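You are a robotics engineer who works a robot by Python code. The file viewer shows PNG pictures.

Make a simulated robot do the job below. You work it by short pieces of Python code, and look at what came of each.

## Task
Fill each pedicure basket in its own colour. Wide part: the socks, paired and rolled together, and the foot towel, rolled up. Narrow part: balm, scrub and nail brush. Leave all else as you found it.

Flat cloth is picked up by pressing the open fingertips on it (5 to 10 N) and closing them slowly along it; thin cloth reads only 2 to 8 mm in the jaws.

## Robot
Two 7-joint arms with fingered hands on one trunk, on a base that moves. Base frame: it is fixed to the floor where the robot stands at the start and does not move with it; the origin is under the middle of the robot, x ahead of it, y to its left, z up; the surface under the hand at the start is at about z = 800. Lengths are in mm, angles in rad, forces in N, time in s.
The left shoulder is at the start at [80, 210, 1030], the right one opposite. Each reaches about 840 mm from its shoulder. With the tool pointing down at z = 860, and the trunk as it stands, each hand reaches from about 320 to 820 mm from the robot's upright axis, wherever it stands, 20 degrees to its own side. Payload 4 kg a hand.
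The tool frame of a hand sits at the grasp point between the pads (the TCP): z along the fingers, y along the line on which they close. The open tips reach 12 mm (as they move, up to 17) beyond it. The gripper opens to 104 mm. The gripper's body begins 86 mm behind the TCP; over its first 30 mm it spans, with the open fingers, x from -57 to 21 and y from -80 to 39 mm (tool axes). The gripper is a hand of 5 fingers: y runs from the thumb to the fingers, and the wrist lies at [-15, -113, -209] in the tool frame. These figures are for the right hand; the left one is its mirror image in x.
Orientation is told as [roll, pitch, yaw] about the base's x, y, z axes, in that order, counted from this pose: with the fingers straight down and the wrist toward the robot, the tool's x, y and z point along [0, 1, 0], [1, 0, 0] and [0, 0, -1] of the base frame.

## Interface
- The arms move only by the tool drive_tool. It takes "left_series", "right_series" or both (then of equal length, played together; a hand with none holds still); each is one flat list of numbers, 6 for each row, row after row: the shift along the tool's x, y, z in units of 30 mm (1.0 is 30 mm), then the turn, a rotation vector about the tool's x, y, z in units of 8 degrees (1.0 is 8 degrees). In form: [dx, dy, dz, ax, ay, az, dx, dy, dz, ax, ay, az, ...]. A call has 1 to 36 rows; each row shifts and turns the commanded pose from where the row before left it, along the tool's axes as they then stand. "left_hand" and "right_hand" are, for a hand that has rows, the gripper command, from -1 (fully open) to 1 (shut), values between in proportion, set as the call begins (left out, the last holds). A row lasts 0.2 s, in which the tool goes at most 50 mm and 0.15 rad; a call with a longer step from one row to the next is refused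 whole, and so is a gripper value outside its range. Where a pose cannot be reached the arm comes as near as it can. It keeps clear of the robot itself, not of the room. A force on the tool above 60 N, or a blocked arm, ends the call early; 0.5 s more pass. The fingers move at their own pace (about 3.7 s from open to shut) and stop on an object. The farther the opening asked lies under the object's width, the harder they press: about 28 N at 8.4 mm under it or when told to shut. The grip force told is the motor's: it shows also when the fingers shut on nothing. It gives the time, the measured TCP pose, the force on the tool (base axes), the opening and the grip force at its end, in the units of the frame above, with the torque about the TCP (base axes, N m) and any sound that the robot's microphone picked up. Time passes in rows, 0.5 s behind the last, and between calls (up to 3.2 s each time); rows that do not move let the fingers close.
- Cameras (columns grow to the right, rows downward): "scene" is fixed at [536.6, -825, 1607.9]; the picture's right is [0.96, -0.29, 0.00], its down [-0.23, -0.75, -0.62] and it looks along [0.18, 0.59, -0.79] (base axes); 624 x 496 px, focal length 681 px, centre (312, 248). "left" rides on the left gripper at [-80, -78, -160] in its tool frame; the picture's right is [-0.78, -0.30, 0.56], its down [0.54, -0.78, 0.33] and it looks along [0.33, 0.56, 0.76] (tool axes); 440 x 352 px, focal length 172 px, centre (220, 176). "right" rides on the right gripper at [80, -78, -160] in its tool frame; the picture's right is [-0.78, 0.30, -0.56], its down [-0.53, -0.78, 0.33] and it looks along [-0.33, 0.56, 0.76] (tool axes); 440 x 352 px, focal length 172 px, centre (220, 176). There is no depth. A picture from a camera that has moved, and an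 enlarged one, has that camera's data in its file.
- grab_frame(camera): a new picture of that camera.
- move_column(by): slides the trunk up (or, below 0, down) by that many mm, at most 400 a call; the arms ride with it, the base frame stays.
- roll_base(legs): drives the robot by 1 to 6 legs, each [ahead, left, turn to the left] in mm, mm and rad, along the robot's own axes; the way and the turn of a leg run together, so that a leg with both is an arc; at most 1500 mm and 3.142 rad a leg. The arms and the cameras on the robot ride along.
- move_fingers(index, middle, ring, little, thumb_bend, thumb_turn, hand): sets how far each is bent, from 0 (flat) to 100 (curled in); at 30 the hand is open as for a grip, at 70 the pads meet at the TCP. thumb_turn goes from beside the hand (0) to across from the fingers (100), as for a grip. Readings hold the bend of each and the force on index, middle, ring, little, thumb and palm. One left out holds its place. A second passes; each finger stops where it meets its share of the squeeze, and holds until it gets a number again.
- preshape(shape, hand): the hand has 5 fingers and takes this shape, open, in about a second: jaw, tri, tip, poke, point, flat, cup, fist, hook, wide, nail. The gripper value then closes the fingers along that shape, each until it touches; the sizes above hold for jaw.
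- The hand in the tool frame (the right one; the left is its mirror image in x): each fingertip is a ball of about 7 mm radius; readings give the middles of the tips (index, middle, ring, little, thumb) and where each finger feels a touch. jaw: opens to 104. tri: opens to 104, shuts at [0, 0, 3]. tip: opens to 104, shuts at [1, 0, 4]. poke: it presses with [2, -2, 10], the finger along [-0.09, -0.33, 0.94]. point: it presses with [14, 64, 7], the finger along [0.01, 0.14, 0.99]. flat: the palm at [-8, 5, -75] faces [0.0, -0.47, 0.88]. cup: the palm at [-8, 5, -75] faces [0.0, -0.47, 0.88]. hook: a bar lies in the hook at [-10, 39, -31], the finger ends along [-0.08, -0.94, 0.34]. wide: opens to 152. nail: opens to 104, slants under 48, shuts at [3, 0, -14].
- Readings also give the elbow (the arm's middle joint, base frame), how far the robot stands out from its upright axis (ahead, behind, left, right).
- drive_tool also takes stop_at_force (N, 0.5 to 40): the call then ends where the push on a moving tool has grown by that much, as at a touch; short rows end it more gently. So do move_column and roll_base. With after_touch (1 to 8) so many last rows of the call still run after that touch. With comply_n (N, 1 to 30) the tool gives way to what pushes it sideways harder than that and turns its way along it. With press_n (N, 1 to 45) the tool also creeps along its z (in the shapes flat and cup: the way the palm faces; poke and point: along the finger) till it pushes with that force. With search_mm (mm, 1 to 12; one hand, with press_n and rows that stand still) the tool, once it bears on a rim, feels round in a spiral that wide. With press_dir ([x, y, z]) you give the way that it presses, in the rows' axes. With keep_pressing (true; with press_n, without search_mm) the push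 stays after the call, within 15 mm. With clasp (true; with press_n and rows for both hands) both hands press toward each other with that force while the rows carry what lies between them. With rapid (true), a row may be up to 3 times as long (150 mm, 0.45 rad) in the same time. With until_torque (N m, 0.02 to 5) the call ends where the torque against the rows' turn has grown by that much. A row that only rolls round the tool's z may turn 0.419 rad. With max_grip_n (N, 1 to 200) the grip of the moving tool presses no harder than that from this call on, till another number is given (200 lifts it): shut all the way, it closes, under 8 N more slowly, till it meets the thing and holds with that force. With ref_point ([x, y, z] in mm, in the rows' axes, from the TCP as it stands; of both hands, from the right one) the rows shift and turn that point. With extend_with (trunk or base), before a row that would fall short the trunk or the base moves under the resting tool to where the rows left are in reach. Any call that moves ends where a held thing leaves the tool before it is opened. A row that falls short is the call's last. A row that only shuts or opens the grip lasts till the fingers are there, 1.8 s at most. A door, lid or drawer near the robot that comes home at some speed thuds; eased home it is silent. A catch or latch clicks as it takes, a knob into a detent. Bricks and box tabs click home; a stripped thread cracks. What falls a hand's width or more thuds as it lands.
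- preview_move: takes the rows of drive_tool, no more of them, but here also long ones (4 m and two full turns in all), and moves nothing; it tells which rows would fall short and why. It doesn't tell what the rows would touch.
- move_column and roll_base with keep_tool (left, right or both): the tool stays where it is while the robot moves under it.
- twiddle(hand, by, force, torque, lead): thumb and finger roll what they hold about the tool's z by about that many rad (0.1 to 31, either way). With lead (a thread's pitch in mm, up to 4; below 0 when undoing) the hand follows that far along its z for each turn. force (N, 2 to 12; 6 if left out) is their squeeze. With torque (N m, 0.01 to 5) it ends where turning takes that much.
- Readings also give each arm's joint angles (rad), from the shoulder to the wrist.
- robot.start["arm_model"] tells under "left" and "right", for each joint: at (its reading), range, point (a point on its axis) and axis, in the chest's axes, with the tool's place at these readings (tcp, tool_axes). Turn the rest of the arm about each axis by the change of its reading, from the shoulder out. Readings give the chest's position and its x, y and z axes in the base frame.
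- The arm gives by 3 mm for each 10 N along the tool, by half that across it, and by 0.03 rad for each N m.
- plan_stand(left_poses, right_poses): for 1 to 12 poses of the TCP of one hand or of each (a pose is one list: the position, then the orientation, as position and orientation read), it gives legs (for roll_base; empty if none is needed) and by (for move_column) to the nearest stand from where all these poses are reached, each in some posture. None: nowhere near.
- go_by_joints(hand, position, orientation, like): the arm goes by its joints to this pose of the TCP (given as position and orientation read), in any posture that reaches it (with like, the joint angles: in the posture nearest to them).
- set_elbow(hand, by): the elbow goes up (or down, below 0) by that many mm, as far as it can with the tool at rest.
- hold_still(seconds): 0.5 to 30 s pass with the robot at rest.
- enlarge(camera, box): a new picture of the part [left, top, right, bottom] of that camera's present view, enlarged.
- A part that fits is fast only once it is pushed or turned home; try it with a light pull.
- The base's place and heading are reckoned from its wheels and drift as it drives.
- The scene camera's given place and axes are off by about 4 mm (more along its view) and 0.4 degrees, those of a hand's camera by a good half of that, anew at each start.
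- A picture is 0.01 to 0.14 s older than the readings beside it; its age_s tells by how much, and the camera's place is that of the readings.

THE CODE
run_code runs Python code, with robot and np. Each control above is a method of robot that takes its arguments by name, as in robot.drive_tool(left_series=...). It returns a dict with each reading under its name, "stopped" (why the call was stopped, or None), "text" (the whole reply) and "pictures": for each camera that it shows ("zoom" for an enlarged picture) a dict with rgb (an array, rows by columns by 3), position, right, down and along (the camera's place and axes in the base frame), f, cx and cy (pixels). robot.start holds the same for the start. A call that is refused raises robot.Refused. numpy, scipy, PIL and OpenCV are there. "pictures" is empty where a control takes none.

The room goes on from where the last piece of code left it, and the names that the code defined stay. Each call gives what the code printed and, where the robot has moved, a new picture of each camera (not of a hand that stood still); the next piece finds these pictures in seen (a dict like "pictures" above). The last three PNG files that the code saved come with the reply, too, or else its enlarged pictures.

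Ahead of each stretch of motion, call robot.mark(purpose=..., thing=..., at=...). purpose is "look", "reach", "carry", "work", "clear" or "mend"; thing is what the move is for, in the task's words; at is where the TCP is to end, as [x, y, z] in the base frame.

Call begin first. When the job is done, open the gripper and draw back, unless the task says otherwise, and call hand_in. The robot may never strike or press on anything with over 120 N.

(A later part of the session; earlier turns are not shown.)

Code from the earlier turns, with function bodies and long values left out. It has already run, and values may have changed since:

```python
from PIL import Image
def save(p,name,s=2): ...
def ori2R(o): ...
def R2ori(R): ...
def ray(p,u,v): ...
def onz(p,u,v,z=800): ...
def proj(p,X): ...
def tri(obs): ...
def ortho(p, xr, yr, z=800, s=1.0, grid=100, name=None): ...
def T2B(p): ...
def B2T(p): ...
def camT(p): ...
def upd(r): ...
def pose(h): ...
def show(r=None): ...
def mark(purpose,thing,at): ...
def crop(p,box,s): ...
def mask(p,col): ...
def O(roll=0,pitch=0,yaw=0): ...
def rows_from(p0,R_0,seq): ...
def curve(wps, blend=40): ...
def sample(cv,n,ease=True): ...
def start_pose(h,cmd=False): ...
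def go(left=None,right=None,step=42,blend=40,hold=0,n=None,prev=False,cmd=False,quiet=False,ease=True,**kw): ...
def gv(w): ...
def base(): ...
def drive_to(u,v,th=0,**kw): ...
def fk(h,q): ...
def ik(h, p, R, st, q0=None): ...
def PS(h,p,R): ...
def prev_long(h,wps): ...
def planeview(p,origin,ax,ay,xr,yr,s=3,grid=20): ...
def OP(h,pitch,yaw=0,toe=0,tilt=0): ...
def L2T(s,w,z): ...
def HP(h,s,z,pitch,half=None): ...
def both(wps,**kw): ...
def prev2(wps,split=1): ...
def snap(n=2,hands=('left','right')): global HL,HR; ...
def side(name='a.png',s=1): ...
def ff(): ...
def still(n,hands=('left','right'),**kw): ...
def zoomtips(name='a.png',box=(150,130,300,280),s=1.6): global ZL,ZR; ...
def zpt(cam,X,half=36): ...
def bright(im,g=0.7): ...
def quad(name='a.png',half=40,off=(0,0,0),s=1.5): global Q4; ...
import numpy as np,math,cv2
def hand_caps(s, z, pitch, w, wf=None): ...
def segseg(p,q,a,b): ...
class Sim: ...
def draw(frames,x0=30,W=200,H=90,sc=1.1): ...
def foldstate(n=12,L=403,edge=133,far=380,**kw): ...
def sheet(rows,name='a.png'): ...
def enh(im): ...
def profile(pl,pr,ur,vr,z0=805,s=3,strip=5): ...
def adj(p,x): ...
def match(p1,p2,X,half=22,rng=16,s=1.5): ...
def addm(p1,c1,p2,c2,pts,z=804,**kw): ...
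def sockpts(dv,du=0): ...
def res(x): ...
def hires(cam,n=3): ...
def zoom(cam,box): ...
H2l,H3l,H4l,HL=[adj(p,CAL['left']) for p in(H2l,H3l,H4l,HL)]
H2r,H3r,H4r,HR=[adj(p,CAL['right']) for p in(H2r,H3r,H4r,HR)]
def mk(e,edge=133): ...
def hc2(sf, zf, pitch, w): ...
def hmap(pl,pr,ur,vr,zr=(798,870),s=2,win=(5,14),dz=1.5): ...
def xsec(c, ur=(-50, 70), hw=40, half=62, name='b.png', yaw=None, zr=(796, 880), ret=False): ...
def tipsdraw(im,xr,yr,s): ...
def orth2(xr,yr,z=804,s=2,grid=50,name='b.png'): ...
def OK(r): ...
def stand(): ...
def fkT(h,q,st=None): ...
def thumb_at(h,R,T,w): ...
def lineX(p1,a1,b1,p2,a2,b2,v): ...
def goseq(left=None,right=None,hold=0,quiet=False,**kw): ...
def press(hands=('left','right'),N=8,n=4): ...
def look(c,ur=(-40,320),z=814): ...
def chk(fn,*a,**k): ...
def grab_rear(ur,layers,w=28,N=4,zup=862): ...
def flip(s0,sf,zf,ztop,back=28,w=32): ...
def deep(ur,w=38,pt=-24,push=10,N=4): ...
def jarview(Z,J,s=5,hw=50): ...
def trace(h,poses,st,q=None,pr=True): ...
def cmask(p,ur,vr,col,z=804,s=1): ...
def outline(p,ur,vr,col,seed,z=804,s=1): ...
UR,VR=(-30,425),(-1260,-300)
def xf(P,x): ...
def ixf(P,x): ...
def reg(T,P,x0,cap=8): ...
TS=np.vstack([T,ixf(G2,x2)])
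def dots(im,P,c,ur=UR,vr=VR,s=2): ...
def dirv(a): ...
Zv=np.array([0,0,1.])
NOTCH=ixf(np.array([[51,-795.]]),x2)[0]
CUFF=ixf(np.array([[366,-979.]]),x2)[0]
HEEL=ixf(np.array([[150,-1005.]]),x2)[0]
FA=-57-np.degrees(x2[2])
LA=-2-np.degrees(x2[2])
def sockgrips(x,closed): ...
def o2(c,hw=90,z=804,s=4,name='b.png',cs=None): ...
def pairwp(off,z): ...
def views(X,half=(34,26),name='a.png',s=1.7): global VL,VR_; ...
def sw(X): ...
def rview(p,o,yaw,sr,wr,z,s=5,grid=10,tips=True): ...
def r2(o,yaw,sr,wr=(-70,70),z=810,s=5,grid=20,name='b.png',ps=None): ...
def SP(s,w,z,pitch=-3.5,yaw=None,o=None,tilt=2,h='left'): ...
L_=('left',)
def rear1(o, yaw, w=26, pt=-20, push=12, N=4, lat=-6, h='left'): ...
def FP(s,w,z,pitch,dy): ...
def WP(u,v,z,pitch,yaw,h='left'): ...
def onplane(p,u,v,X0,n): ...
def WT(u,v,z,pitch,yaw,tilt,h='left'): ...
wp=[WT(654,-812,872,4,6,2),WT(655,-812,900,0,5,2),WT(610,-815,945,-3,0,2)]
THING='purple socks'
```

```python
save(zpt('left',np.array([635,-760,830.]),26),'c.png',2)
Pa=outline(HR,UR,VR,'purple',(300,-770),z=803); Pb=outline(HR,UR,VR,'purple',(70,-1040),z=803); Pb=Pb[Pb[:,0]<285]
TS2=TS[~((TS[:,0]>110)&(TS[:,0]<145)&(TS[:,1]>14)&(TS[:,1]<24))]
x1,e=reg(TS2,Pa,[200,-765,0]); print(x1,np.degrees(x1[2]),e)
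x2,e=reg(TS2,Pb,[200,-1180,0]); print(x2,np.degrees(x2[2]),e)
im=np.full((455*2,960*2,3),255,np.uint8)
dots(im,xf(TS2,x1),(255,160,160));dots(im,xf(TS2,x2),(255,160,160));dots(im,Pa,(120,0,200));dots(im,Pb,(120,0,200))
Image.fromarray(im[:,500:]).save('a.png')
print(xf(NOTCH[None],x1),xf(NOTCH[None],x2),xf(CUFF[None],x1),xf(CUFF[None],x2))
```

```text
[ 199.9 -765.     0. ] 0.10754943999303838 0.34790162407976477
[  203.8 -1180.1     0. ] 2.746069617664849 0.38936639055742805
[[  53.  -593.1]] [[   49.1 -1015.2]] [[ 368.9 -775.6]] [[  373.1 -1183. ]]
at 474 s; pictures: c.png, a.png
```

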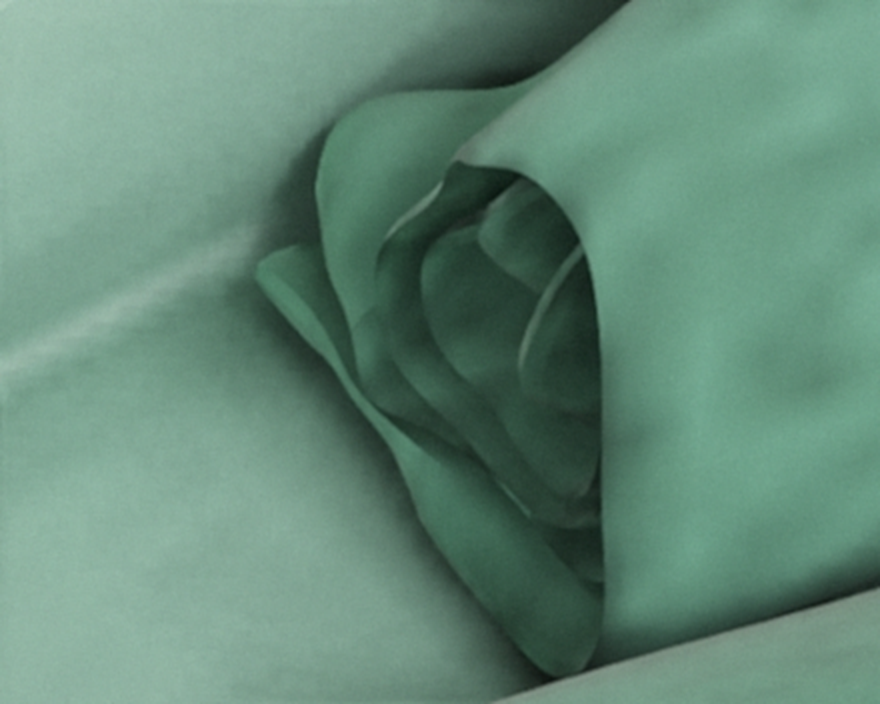

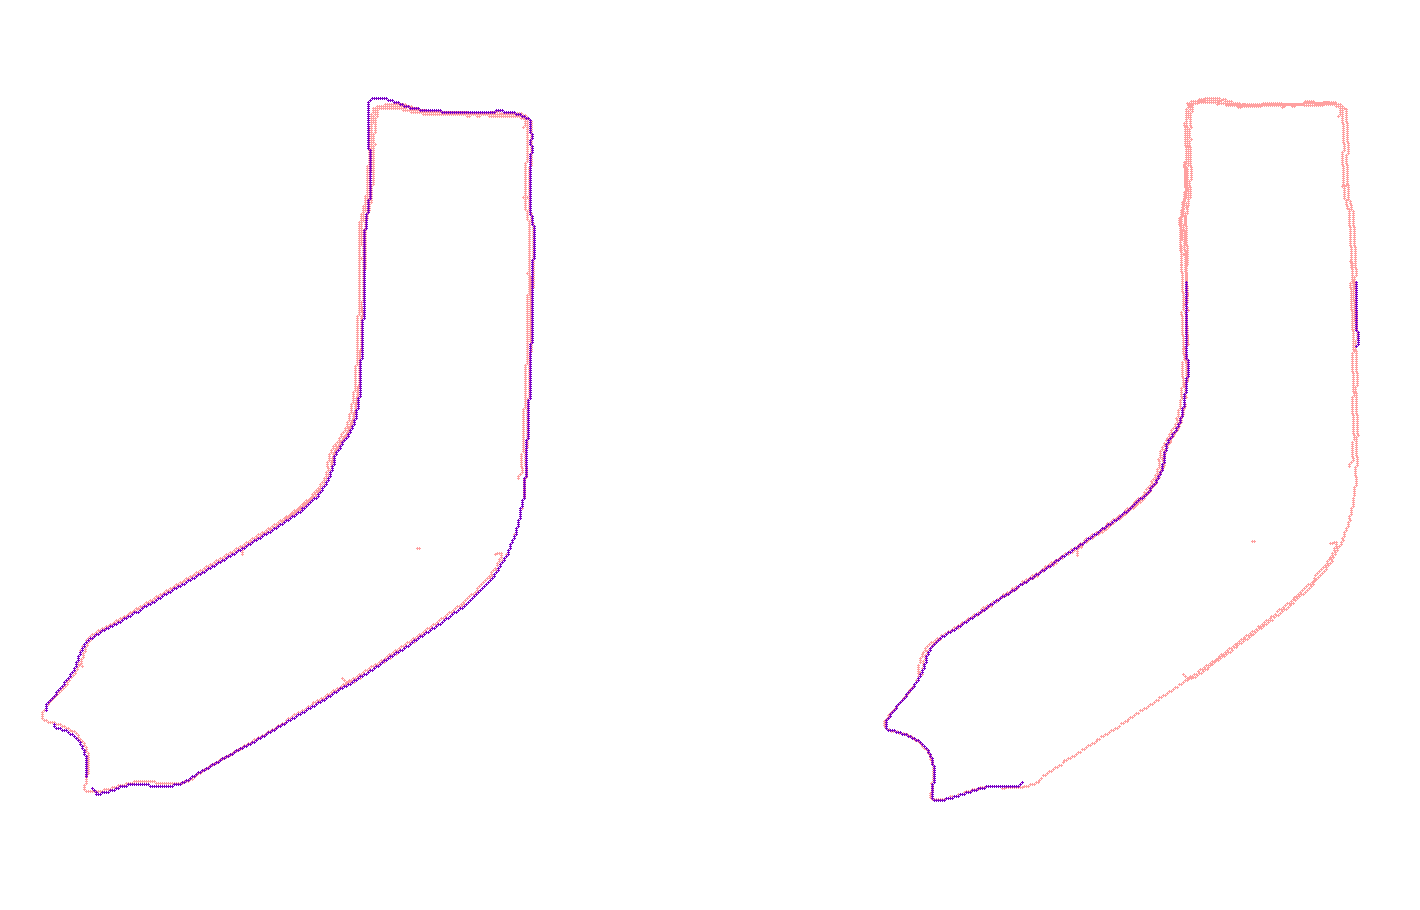

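```python
def sockgrips(x,closed,a0=25,b0=27,g=13):
    r=np.degrees(x[2]); fa,la=FA+r,LA+r
    A=np.r_[xf(NOTCH[None],x)[0],0]+dirv(fa)*(a0+g*closed)+dirv(fa-90)*5
    B=np.r_[xf(CUFF[None],x)[0],0]-dirv(la)*(b0+g*closed)+dirv(la+90)*6
    return A,OP('left',-3.5,fa,0,2),B,OP('right',-3.5,la,0,2)
A,RA,B,RB=sockgrips(x2,0); print(A,B)
wl=[(A+[70,150,915],OP('left',-3.5,-36,0,2)),(A+Zv*843,RA)]; wr=[(B+[-50,45,890],OP('right',-3,12,0,2)),(B+Zv*843,RB)]
chk(go,left=wl,right=wr)
mark('reach',THING,A+Zv*814)
OK(go(left=wl,right=wr,step=42,blend=60,hold=1,left_hand=gv(27),right_hand=gv(27)))
snap(3); o2(None,cs=(A,B),z=803,hw=70,s=5)
```

```text
[   59.8 -1038.4     0. ] [  346.  -1177.4     0. ]
left [   60.5 -1037.7   842.7] [ -2.  -3. -54.] F [-1.6  0.7 -0.5] w 25.4 g 0.1 elb [-142.9 -680.2  939. ] q [-0.58, 0.34, -0.41, 1.56, 0.12, -1.16, 0.09]
right [  345.3 -1178.3   842.3] [ 2. -3.  1.] F [-0.1 -0.1  0.3] w 25.9 g 0.0 elb [  -52.8 -1295.6  1135. ] q [0.89, 1.24, -1.77, 1.09, 1.1, -0.58, 0.43]
base [-297.2 -849.3] -0.004 chest z 1228.0 t 478.0
at 478 s; pictures: scene, right, left, b.png
```

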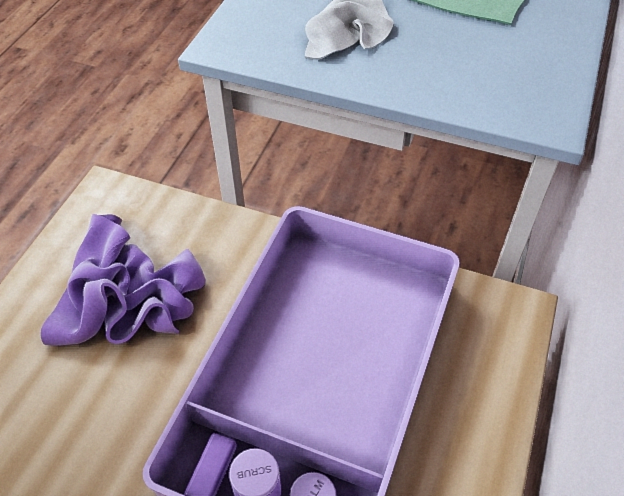

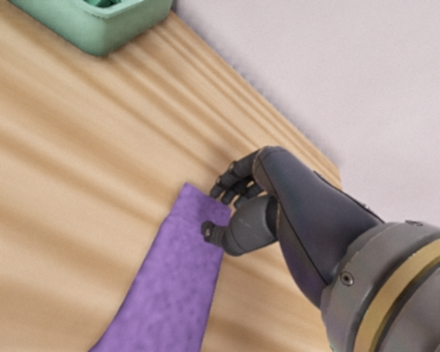

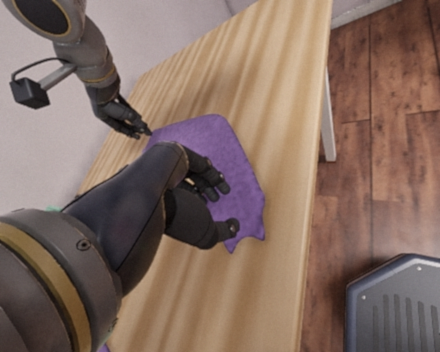

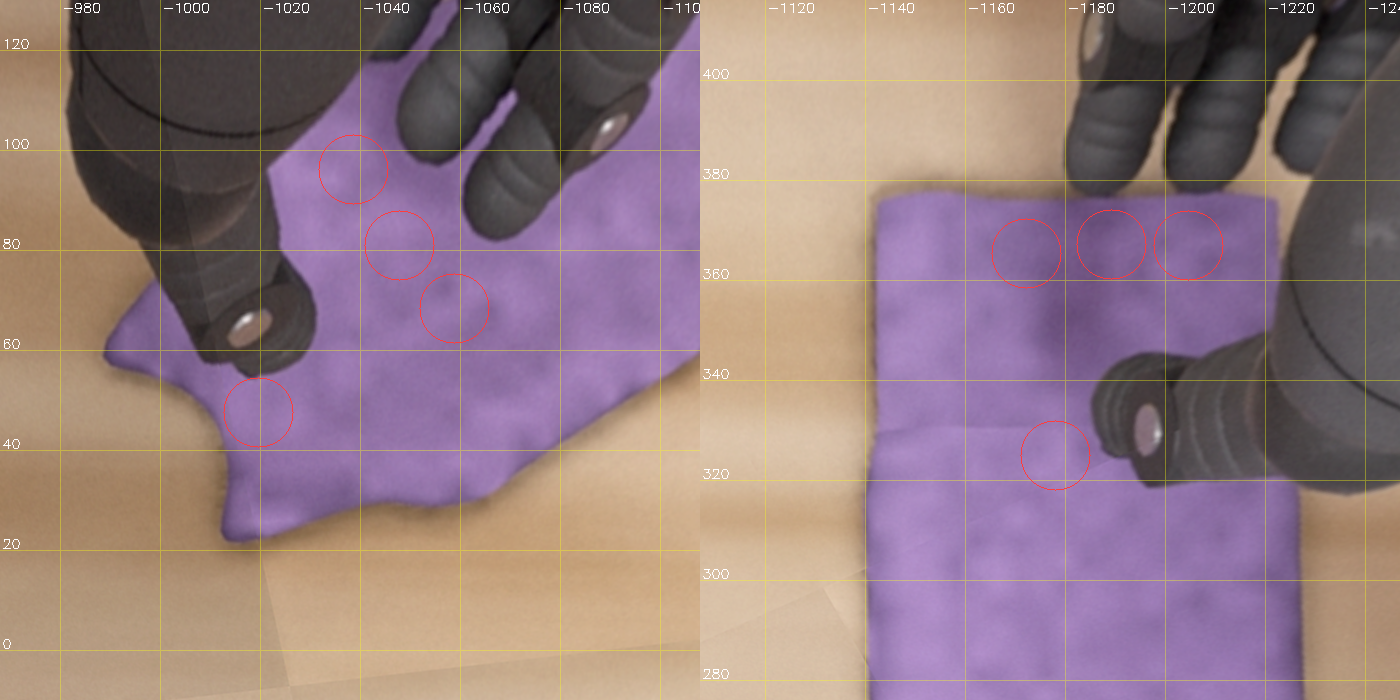

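```python
mark('work',THING,A+Zv*814)
OK(go(left=[(A+Zv*818,RA)],right=[(B+Zv*818,RB)],step=16,hold=1,quiet=True))
press(N=8); ff()
zl,zr=pose('left')[0][2],pose('right')[0][2]
A1,_,B1,_=sockgrips(x2,1)
r=go(left=[(A1+Zv*zl,RA)],right=[(B1+Zv*zr,RB)],n=5,ease=False,hold=2,left_hand=1,right_hand=1,press_n=9,max_grip_n=16); ff()
zoomtips()
```

```text
left ff [0.0, 0.1, 0.1, 0.1, 0.1, 0.0] tips [[67.4, -1060.3, 812.3], [80.0, -1049.3, 810.9], [95.2, -1040.1, 813.9], [46.9, -1020.7, 810.8]]
right ff [0.0, 0.1, 0.0, 0.0, 0.0, 0.1] tips [[366.8, -1170.1, 812.7], [368.9, -1187.1, 812.6], [368.8, -1202.5, 815.5], [326.5, -1176.3, 810.3]]
left [   68.1 -1048.9   813.8] [ -2.  -4. -54.] F [-2.1  1.6  6.6] w 0.0 g 16.0 elb [-139.7 -682.8  941. ] q [-0.59, 0.35, -0.42, 1.43, 0.12, -1.04, 0.09]
right [  334.5 -1176.3   814.8] [ 2. -4.  1.] F [-0.6  0.7  8. ] w 0.0 g 16.2 elb [  -59.6 -1293.2  1120. ] q [0.9, 1.19, -1.8, 1.08, 1.03, -0.52, 0.46]
base [-297.2 -849.3] -0.004 chest z 1228.5 t 482.8
left ff [0.1, 0.0, 0.0, 0.1, 0.1, 0.0] tips [[58.7, -1050.9, 811.8], [77.9, -1044.4, 808.5], [90.3, -1031.7, 811.9], [64.2, -1043.2, 810.0]]
right ff [0.0, 0.0, 0.0, 0.1, 0.1, 0.0] tips [[333.3, -1165.7, 812.4], [339.2, -1186.9, 809.7], [334.5, -1203.5, 813.7], [326.5, -1176.1, 811.3]]
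at 483 s; pictures: scene, right, left, a.png
```

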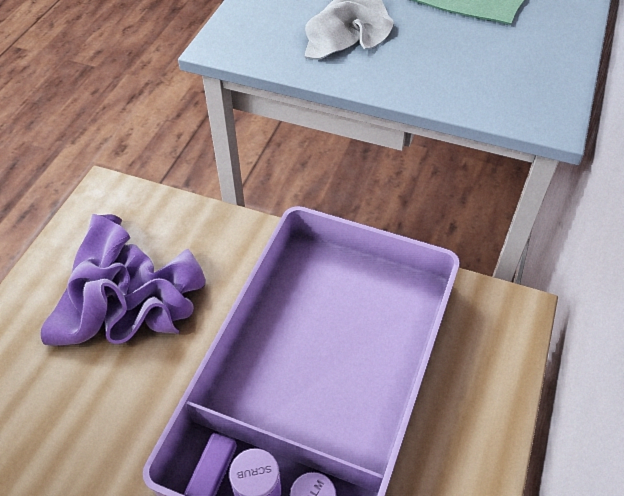

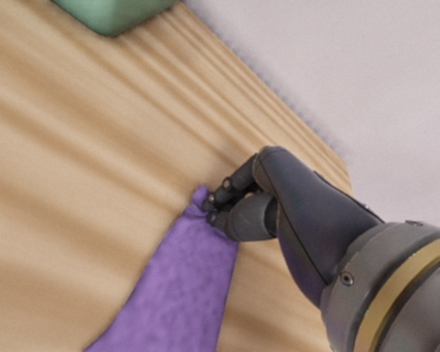

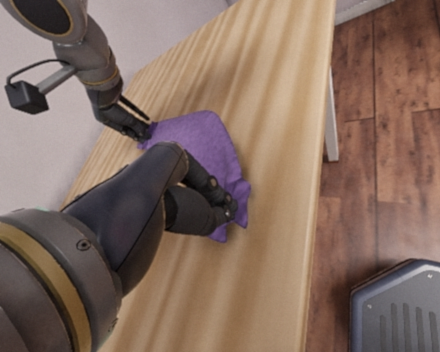

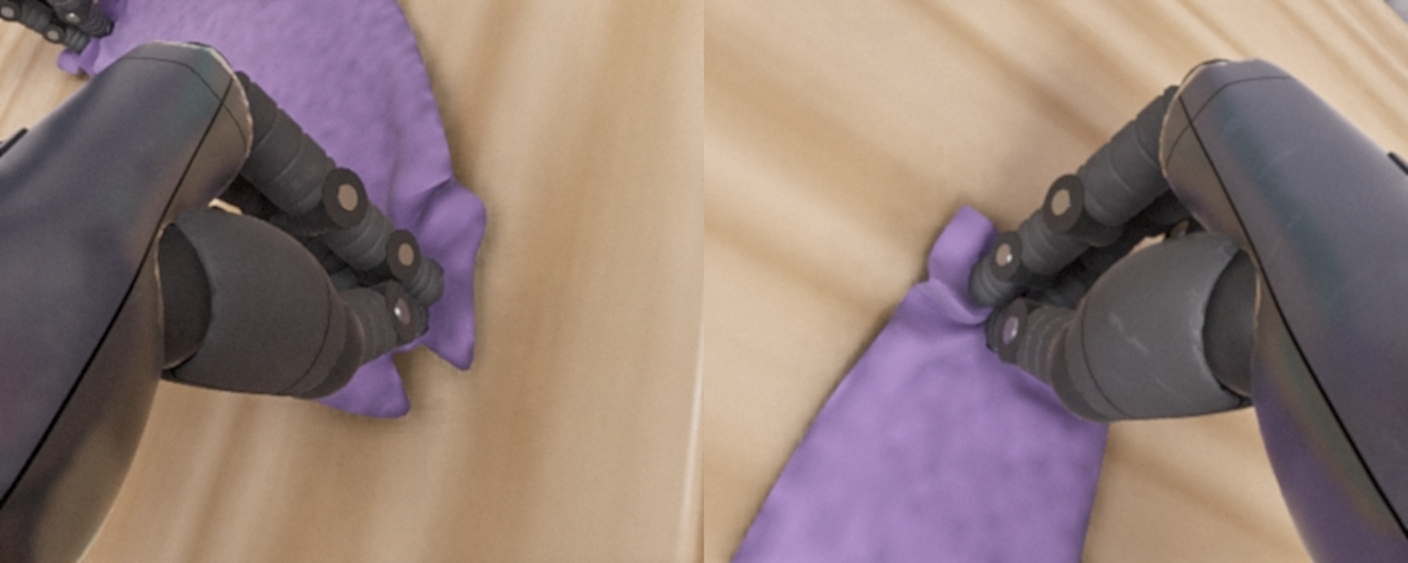

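```python
At,RAt,Bt,RBt=sockgrips(x1,1)
ch=(Bt-At)/np.linalg.norm(Bt-At); nn=np.array([ch[1],-ch[0],0]); Ht=np.r_[xf(HEEL[None],x1)[0],0]; print(At,Bt,(Ht-At)@nn)
mark('carry',THING,At+Zv*822)
OK(go(left=[(A1+ch*1.5+Zv*870,RA)],right=[(B1-ch*1.5+Zv*870,RB)],step=20,quiet=True))
zoomtips(box=(100,90,330,300))
```

```text
[  69.7 -627.6    0. ] [ 329.1 -768.4    0. ] 114.07135695004744
at 485 s; pictures: scene, right, left, a.png
```

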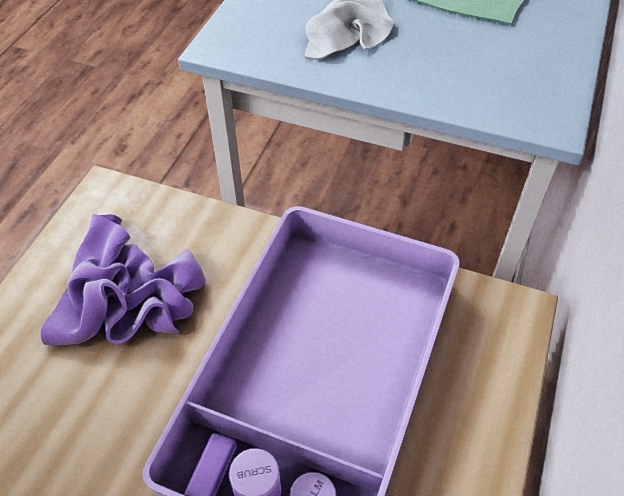

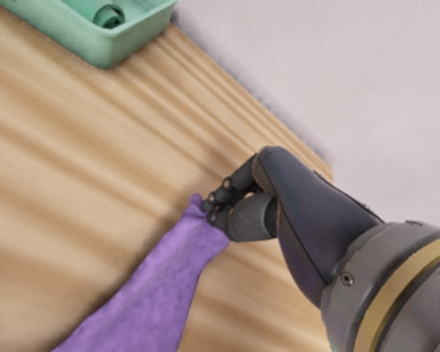

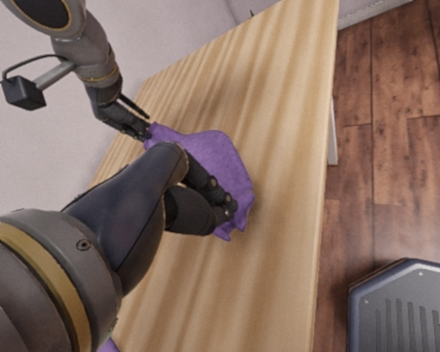

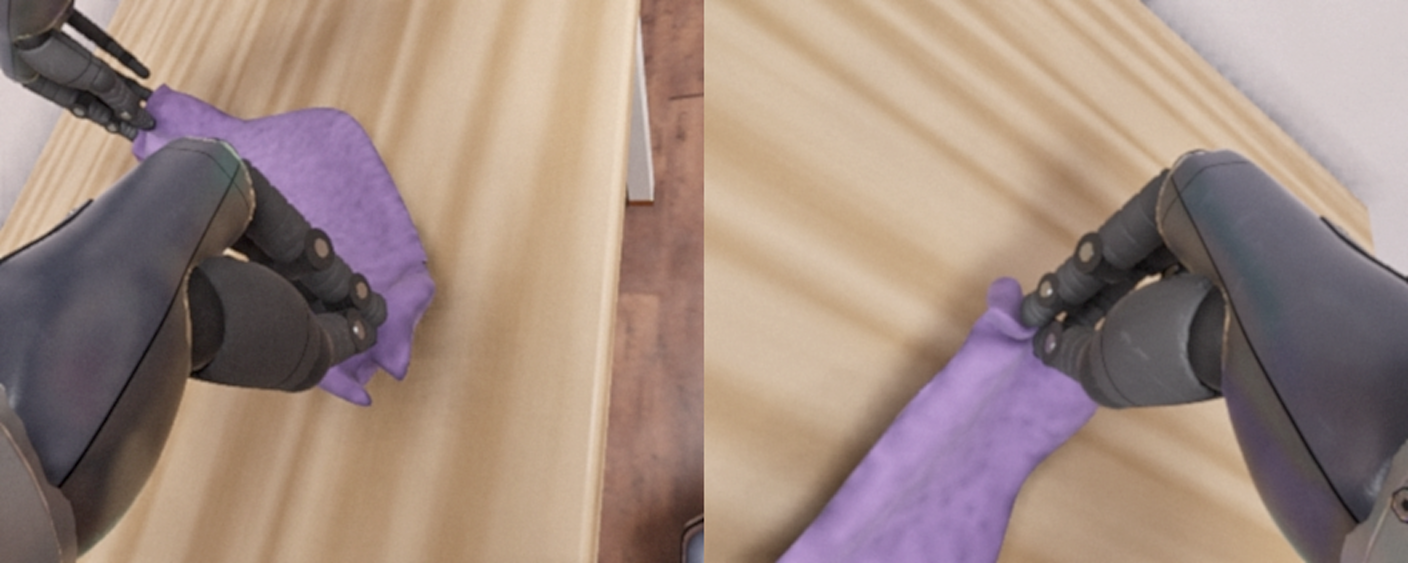

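```python
W=[pairwp(*w) for w in [(140,950),(62,916)]]
wl=[(A1-nn*70+Zv*945,RA)]+[w[0] for w in W]; wr=[(B1-nn*70+Zv*945,RB)]+[w[1] for w in W]
W2=[pairwp(*w) for w in [(16,846),(-1,819)]]
chk(go,left=wl+[w[0] for w in W2],right=wr+[w[1] for w in W2],step=30,blend=40)
OK(go(left=wl,right=wr,step=28,blend=40,hold=1,quiet=True))
OK(go(left=[w[0] for w in W2],right=[w[1] for w in W2],step=16,blend=15,hold=1))
snap(3); side(s=0.6); orth2((0,420),(-870,-540),z=805,s=2,grid=50)
```

```text
left [  70.8 -627.2  819.1] [ -2.  -3. -57.] F [-1.4  0.2  0.8] w 0.0 g 16.5 elb [-230.  -650.4  929. ] q [0.27, 0.01, 0.25, 1.81, 0.72, -1.74, -1.35]
right [ 329.8 -767.9  819.5] [ 2. -4. -2.] F [-1.1  0.   3. ] w 0.0 g 16.3 elb [   60.8 -1034.9  1117. ] q [-0.17, 1.18, -1.66, 0.77, 0.61, -0.93, 1.4]
base [-297.2 -849.4] -0.004 chest z 1229.3 t 493.4
at 493 s; pictures: scene, right, left, a.png, b.png
```

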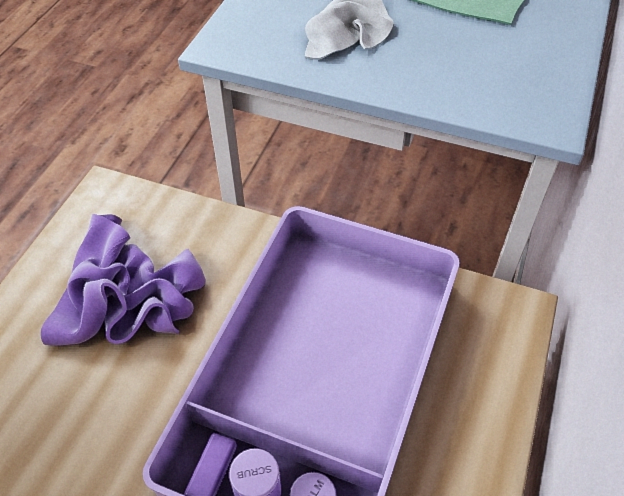

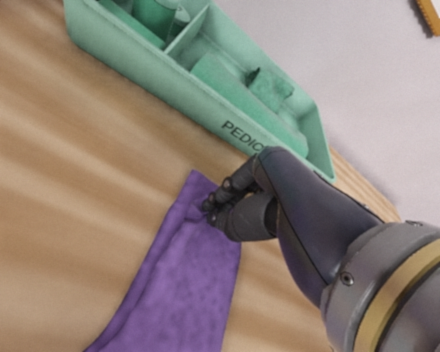

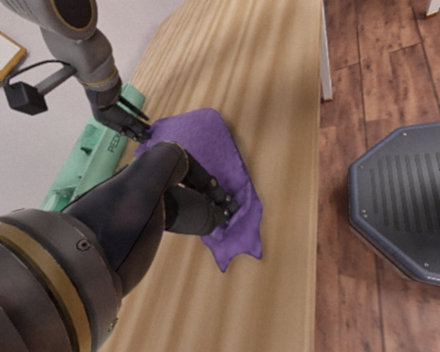

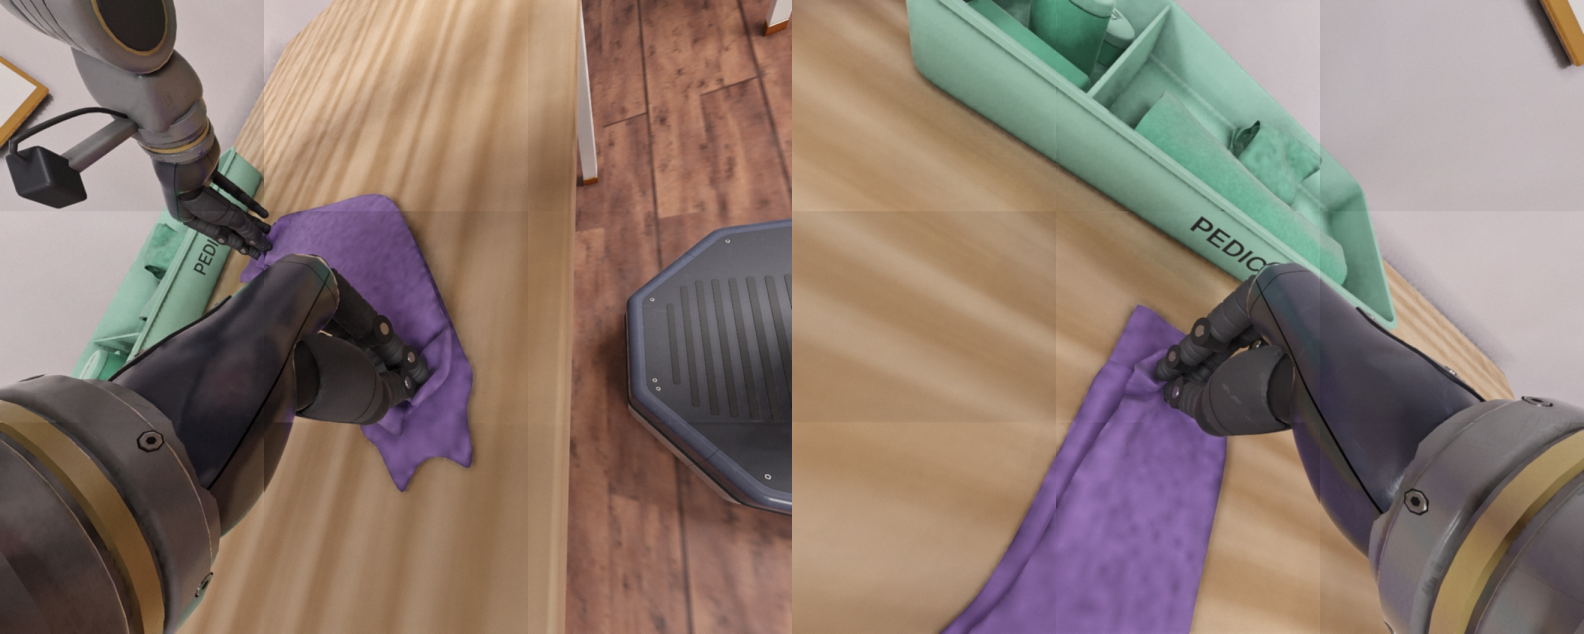

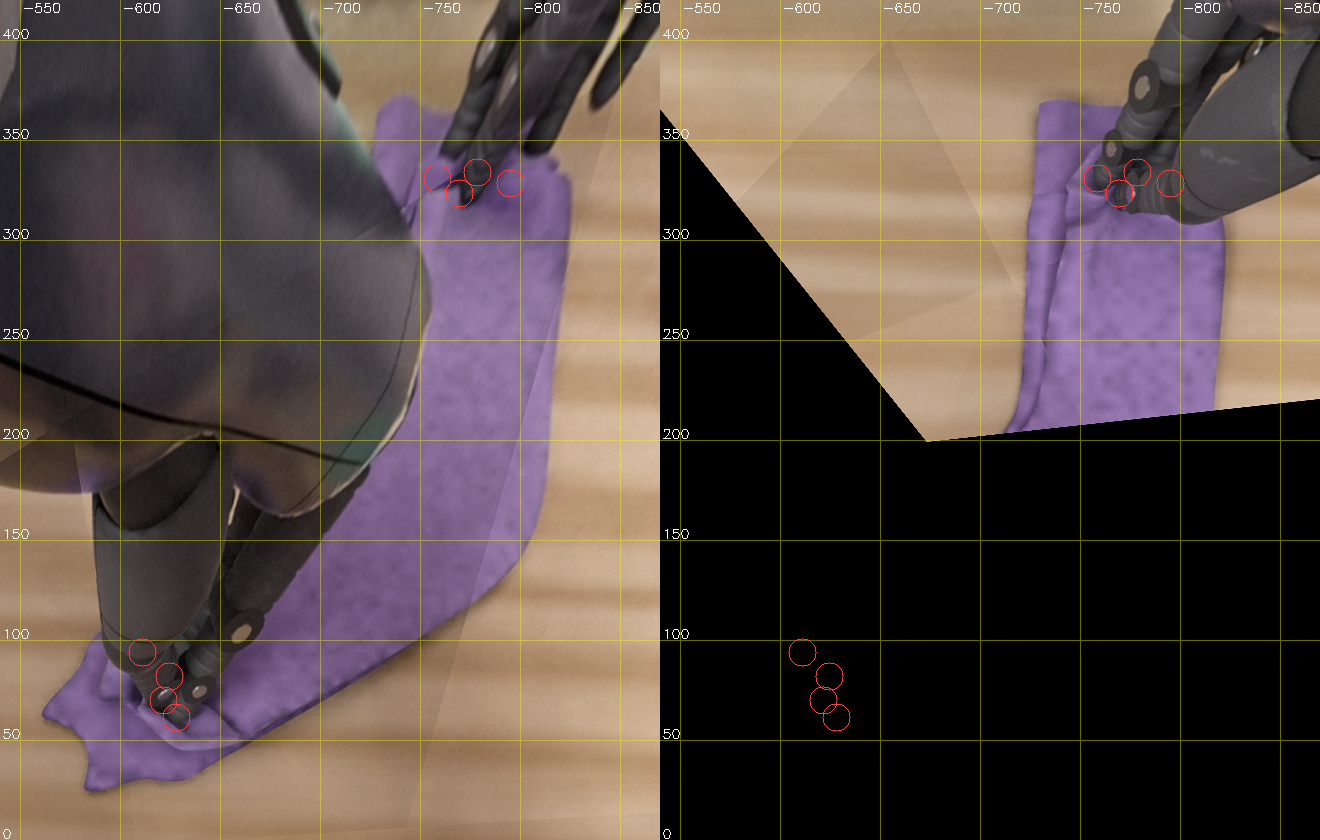

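```python
N1=np.array([50,-582.,0]); fa=FA+np.degrees(x1[2]); A0,_,B0,_=sockgrips(x1,0)
mark('clear',THING,(125,-945,885))
OK(go(right=[(B0+dirv(0)*4+[0,3,825],RBt)],n=4,ease=False,hold=1,right_hand=gv(28),quiet=True))
wr=[(B0+[8,0,865],RBt),(np.array([260,-870,895.]),OP('right',0,18)),(np.array([125,-935,885.]),OP('right',0,47))]
wl=[SP(58,-7,844,4),SP(80,-7,851,18),SP(96,-7,841,28),SP(101,-7,828,30)]
chk(go,left=wl,right=wr,step=30,blend=12)
mark('work',THING,wl[-1][0])
OK(go(left=wl,right=wr,step=30,blend=12,hold=1))
views(SP(90,0,815)[0],half=(48,38),s=2); snap(3); r2(N1,fa,(-20,150),z=806,s=4.5)
```

```text
left [  99.6 -671.2  828.1] [ -2.  30. -57.] F [-2.9 -0.3  1.2] w 0.0 g 15.9 elb [-151.6 -641.8  936. ] q [-0.02, 0.28, -0.05, 1.67, 0.14, -1.9, -0.85]
right [ 124.5 -935.7  885.2] [ 0.  0. 47.] F [0.3 2.4 0.5] w 27.8 g 0.1 elb [  -35.2 -1297.4  1194. ] q [0.85, 1.43, -2.02, 1.94, 0.89, -0.63, 0.59]
base [-297.2 -849.3] -0.004 chest z 1229.2 t 498.2
at 498 s; pictures: scene, right, left, a.png, b.png
```

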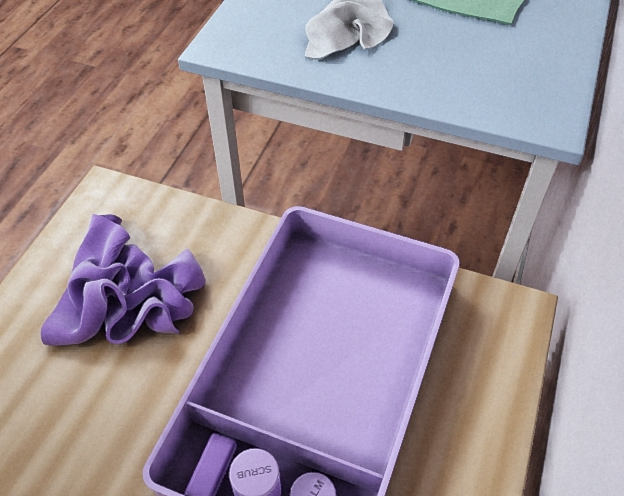

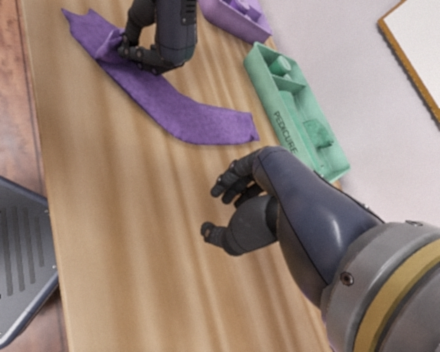

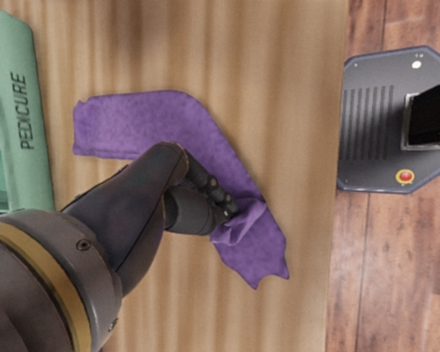

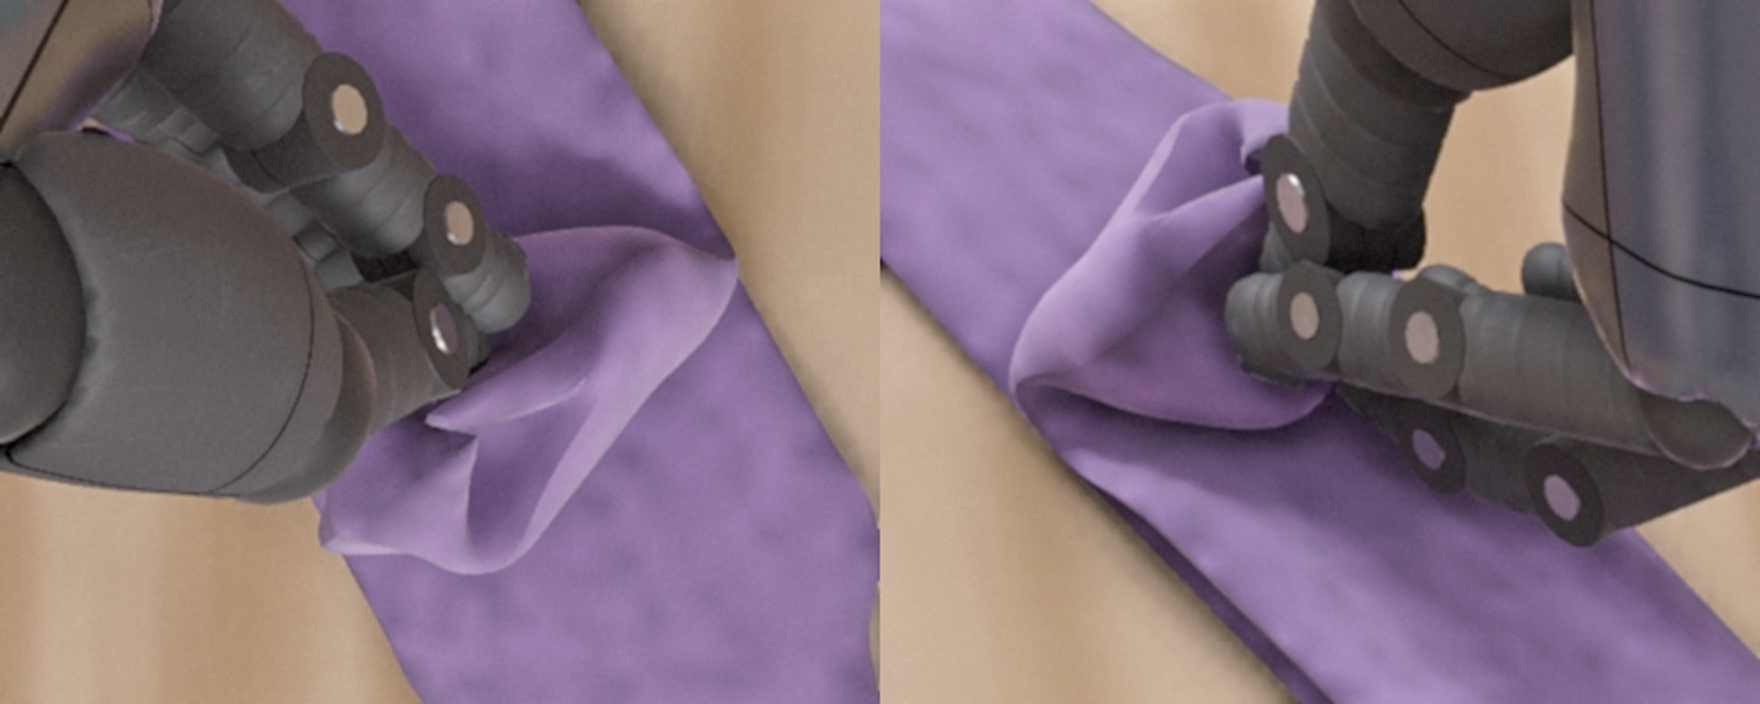

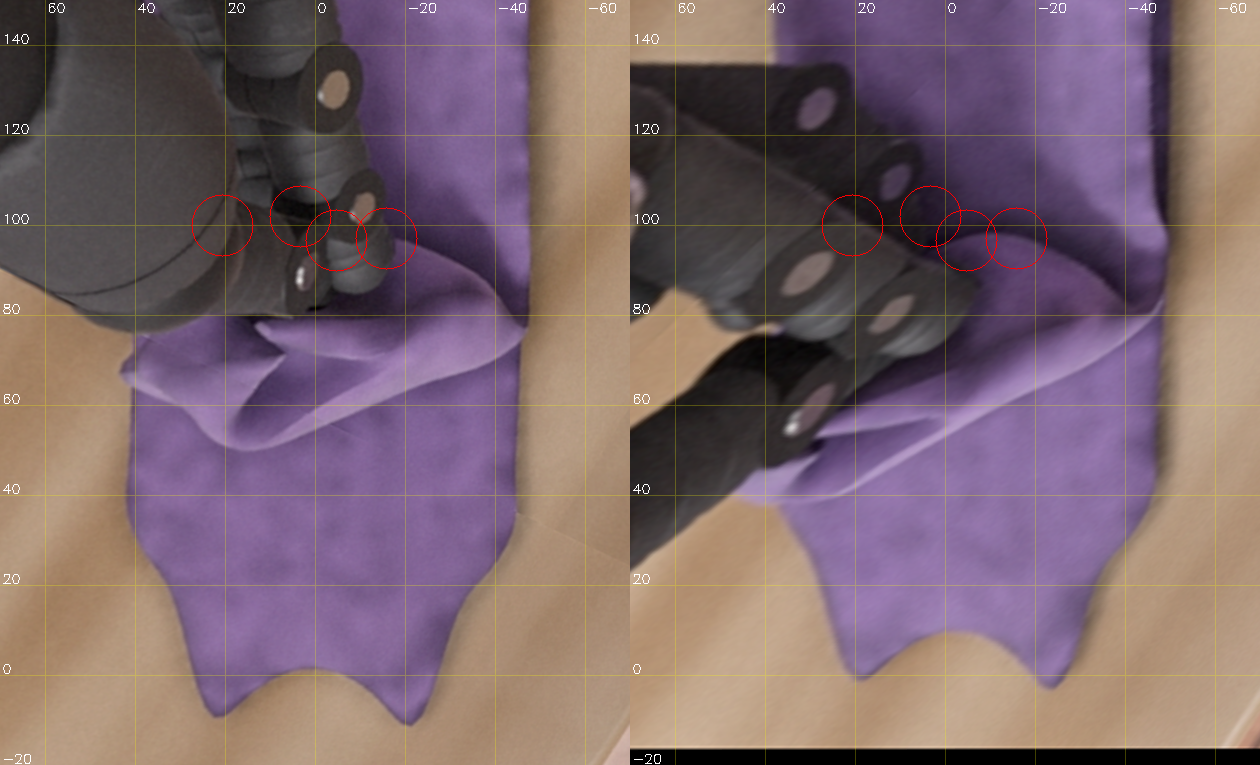

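```python
OK(go(left=[SP(112,-7,827,28)],n=2,ease=False,quiet=True))
OK(go(left=[SP(116,-7,827,26)],n=1,hold=2,left_hand=gv(15),quiet=True))
wp=[SP(134,-5,826,10),SP(148,-4,832,6),SP(130,-5,868,0),SP(24,-6,850,-4)]
chk(go,left=wp,step=24,blend=12)
OK(go(left=wp,step=24,blend=12,hold=1,left_hand=gv(28)))
views(SP(80,0,810)[0],half=(52,40),s=2); snap(3); r2(N1,fa,(-20,150),z=805,s=4.5)
```

```text
left [  57.4 -604.8  849.6] [ -2.  -4. -57.] F [-1.8  0.3 -0.1] w 27.8 g 0.0 elb [-218.4 -649.2  929. ] q [0.33, 0.05, 0.31, 1.88, 0.74, -1.89, -1.35]
right [ 124.5 -935.5  885.2] [ 0.  0. 47.] F [0.3 2.4 0.6] w 27.8 g 0.1 elb [  -35.2 -1297.4  1194. ] q [0.85, 1.43, -2.02, 1.94, 0.9, -0.63, 0.59]
base [-297.2 -849.3] -0.004 chest z 1229.2 t 503.1
at 503 s; pictures: scene, left, a.png, b.png
```

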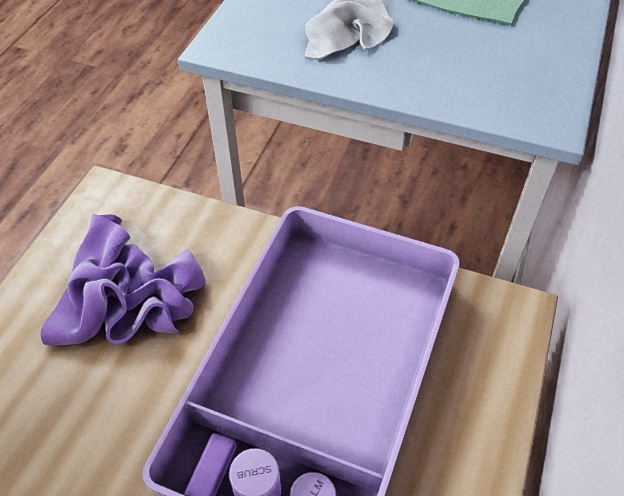

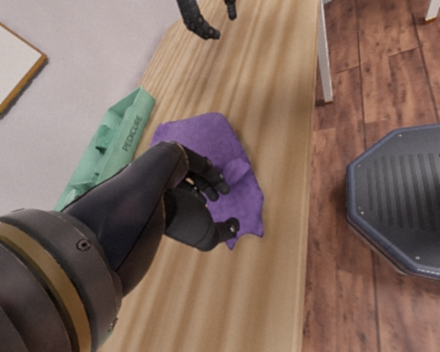

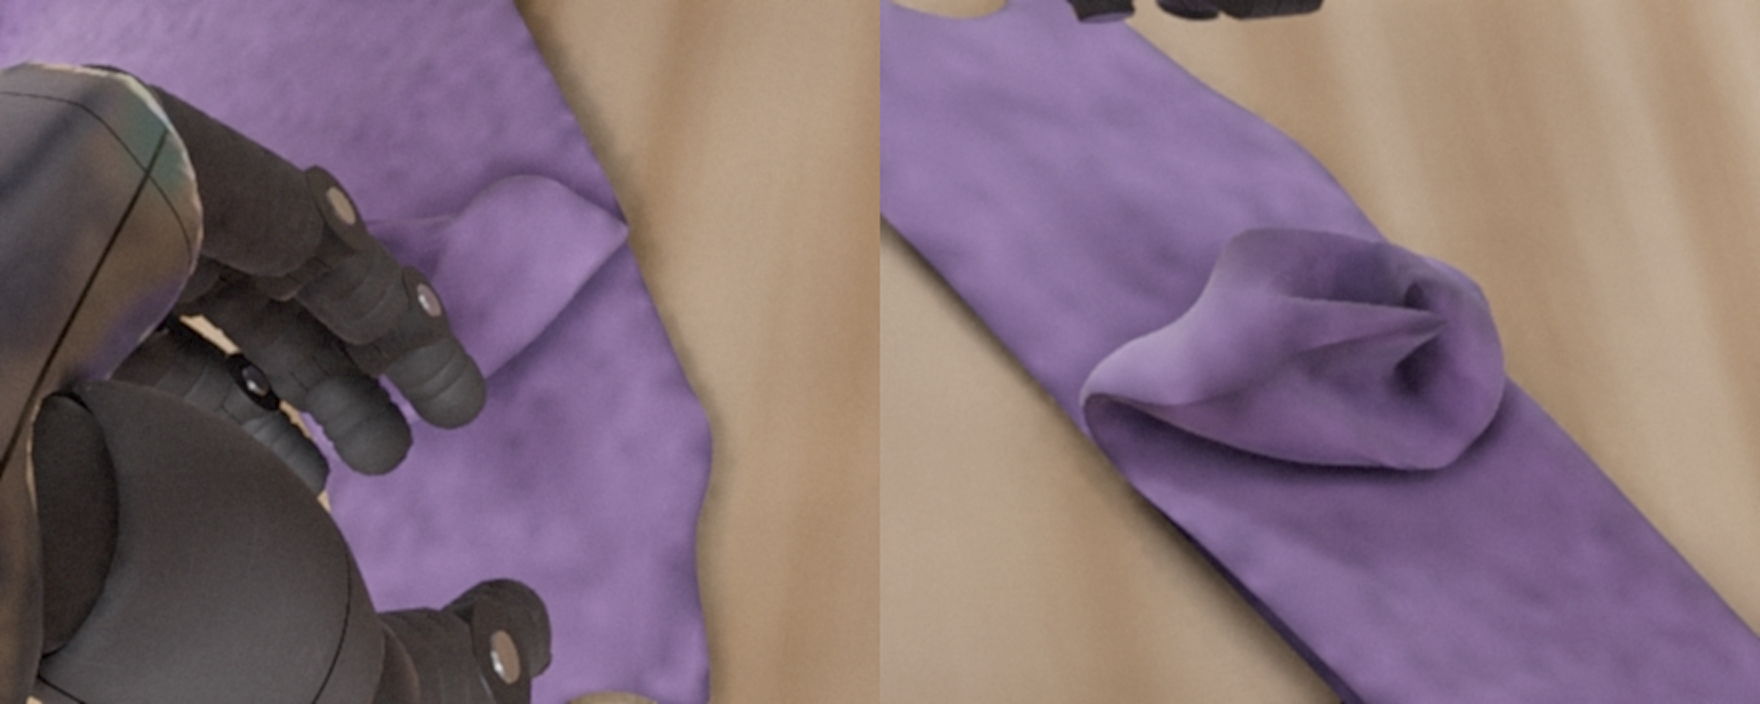

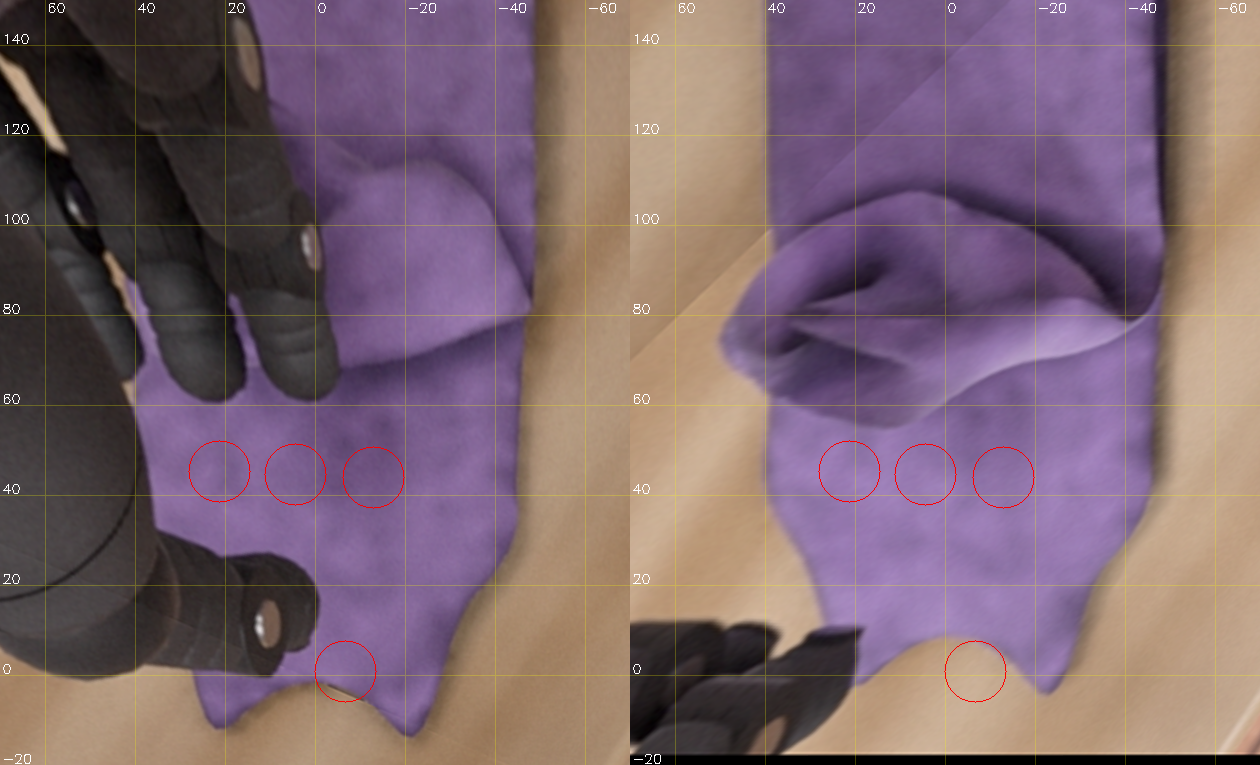

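```python
mark('work',THING,SP(40,-6,814)[0])
OK(go(left=[SP(26,-6,818,-3.5)],step=16,hold=1,quiet=True))
press(L_,N=8); ff(); z0=pose('left')[0][2]
r=go(left=[SP(40,-6,z0,-3.5)],n=5,ease=False,hold=2,left_hand=1,press_n=9,max_grip_n=16); ff()
OK(go(left=[SP(46,-6,836,0),SP(72,-6,860,10)],step=16,blend=8,quiet=True))
views(SP(75,0,828)[0],half=(52,44),s=2)
```

```text
left ff [0.1, 0.0, 0.1, 0.0, 0.0, 0.1] tips [[65.7, -628.6, 810.7], [80.6, -619.7, 810.7], [95.3, -611.0, 813.9], [47.3, -589.1, 808.8]]
right ff [0.0, 0.0, 0.0, 0.1, 0.0, 0.1] tips [[133.4, -915.2, 880.8], [146.5, -926.9, 881.1], [159.7, -938.1, 885.2], [109.3, -951.1, 882.1]]
left [  66.9 -618.7  813.4] [ -2.  -4. -57.] F [-4.1 -0.9  9.2] w 0.0 g 16.1 elb [-230.2 -651.8  929. ] q [0.29, 0.01, 0.27, 1.78, 0.73, -1.75, -1.38]
right [ 124.3 -935.   885. ] [ 0.  0. 47.] F [0.4 1.9 0.4] w 27.8 g 0.0 elb [  -34.4 -1296.8  1194. ] q [0.84, 1.42, -2.02, 1.94, 0.9, -0.63, 0.59]
base [-297.2 -849.3] -0.004 chest z 1229.2 t 506.9
left ff [0.0, 0.0, 0.0, 0.0, 0.0, 0.1] tips [[67.6, -623.6, 810.0], [78.9, -616.3, 808.9], [89.6, -603.8, 811.5], [63.7, -612.4, 808.9]]
right ff [0.1, 0.0, 0.0, 0.0, 0.0, 0.0] tips [[133.5, -915.1, 880.9], [146.6, -926.9, 881.3], [159.7, -938.0, 885.3], [109.3, -950.9, 882.2]]
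at 509 s; pictures: scene, left, a.png
```

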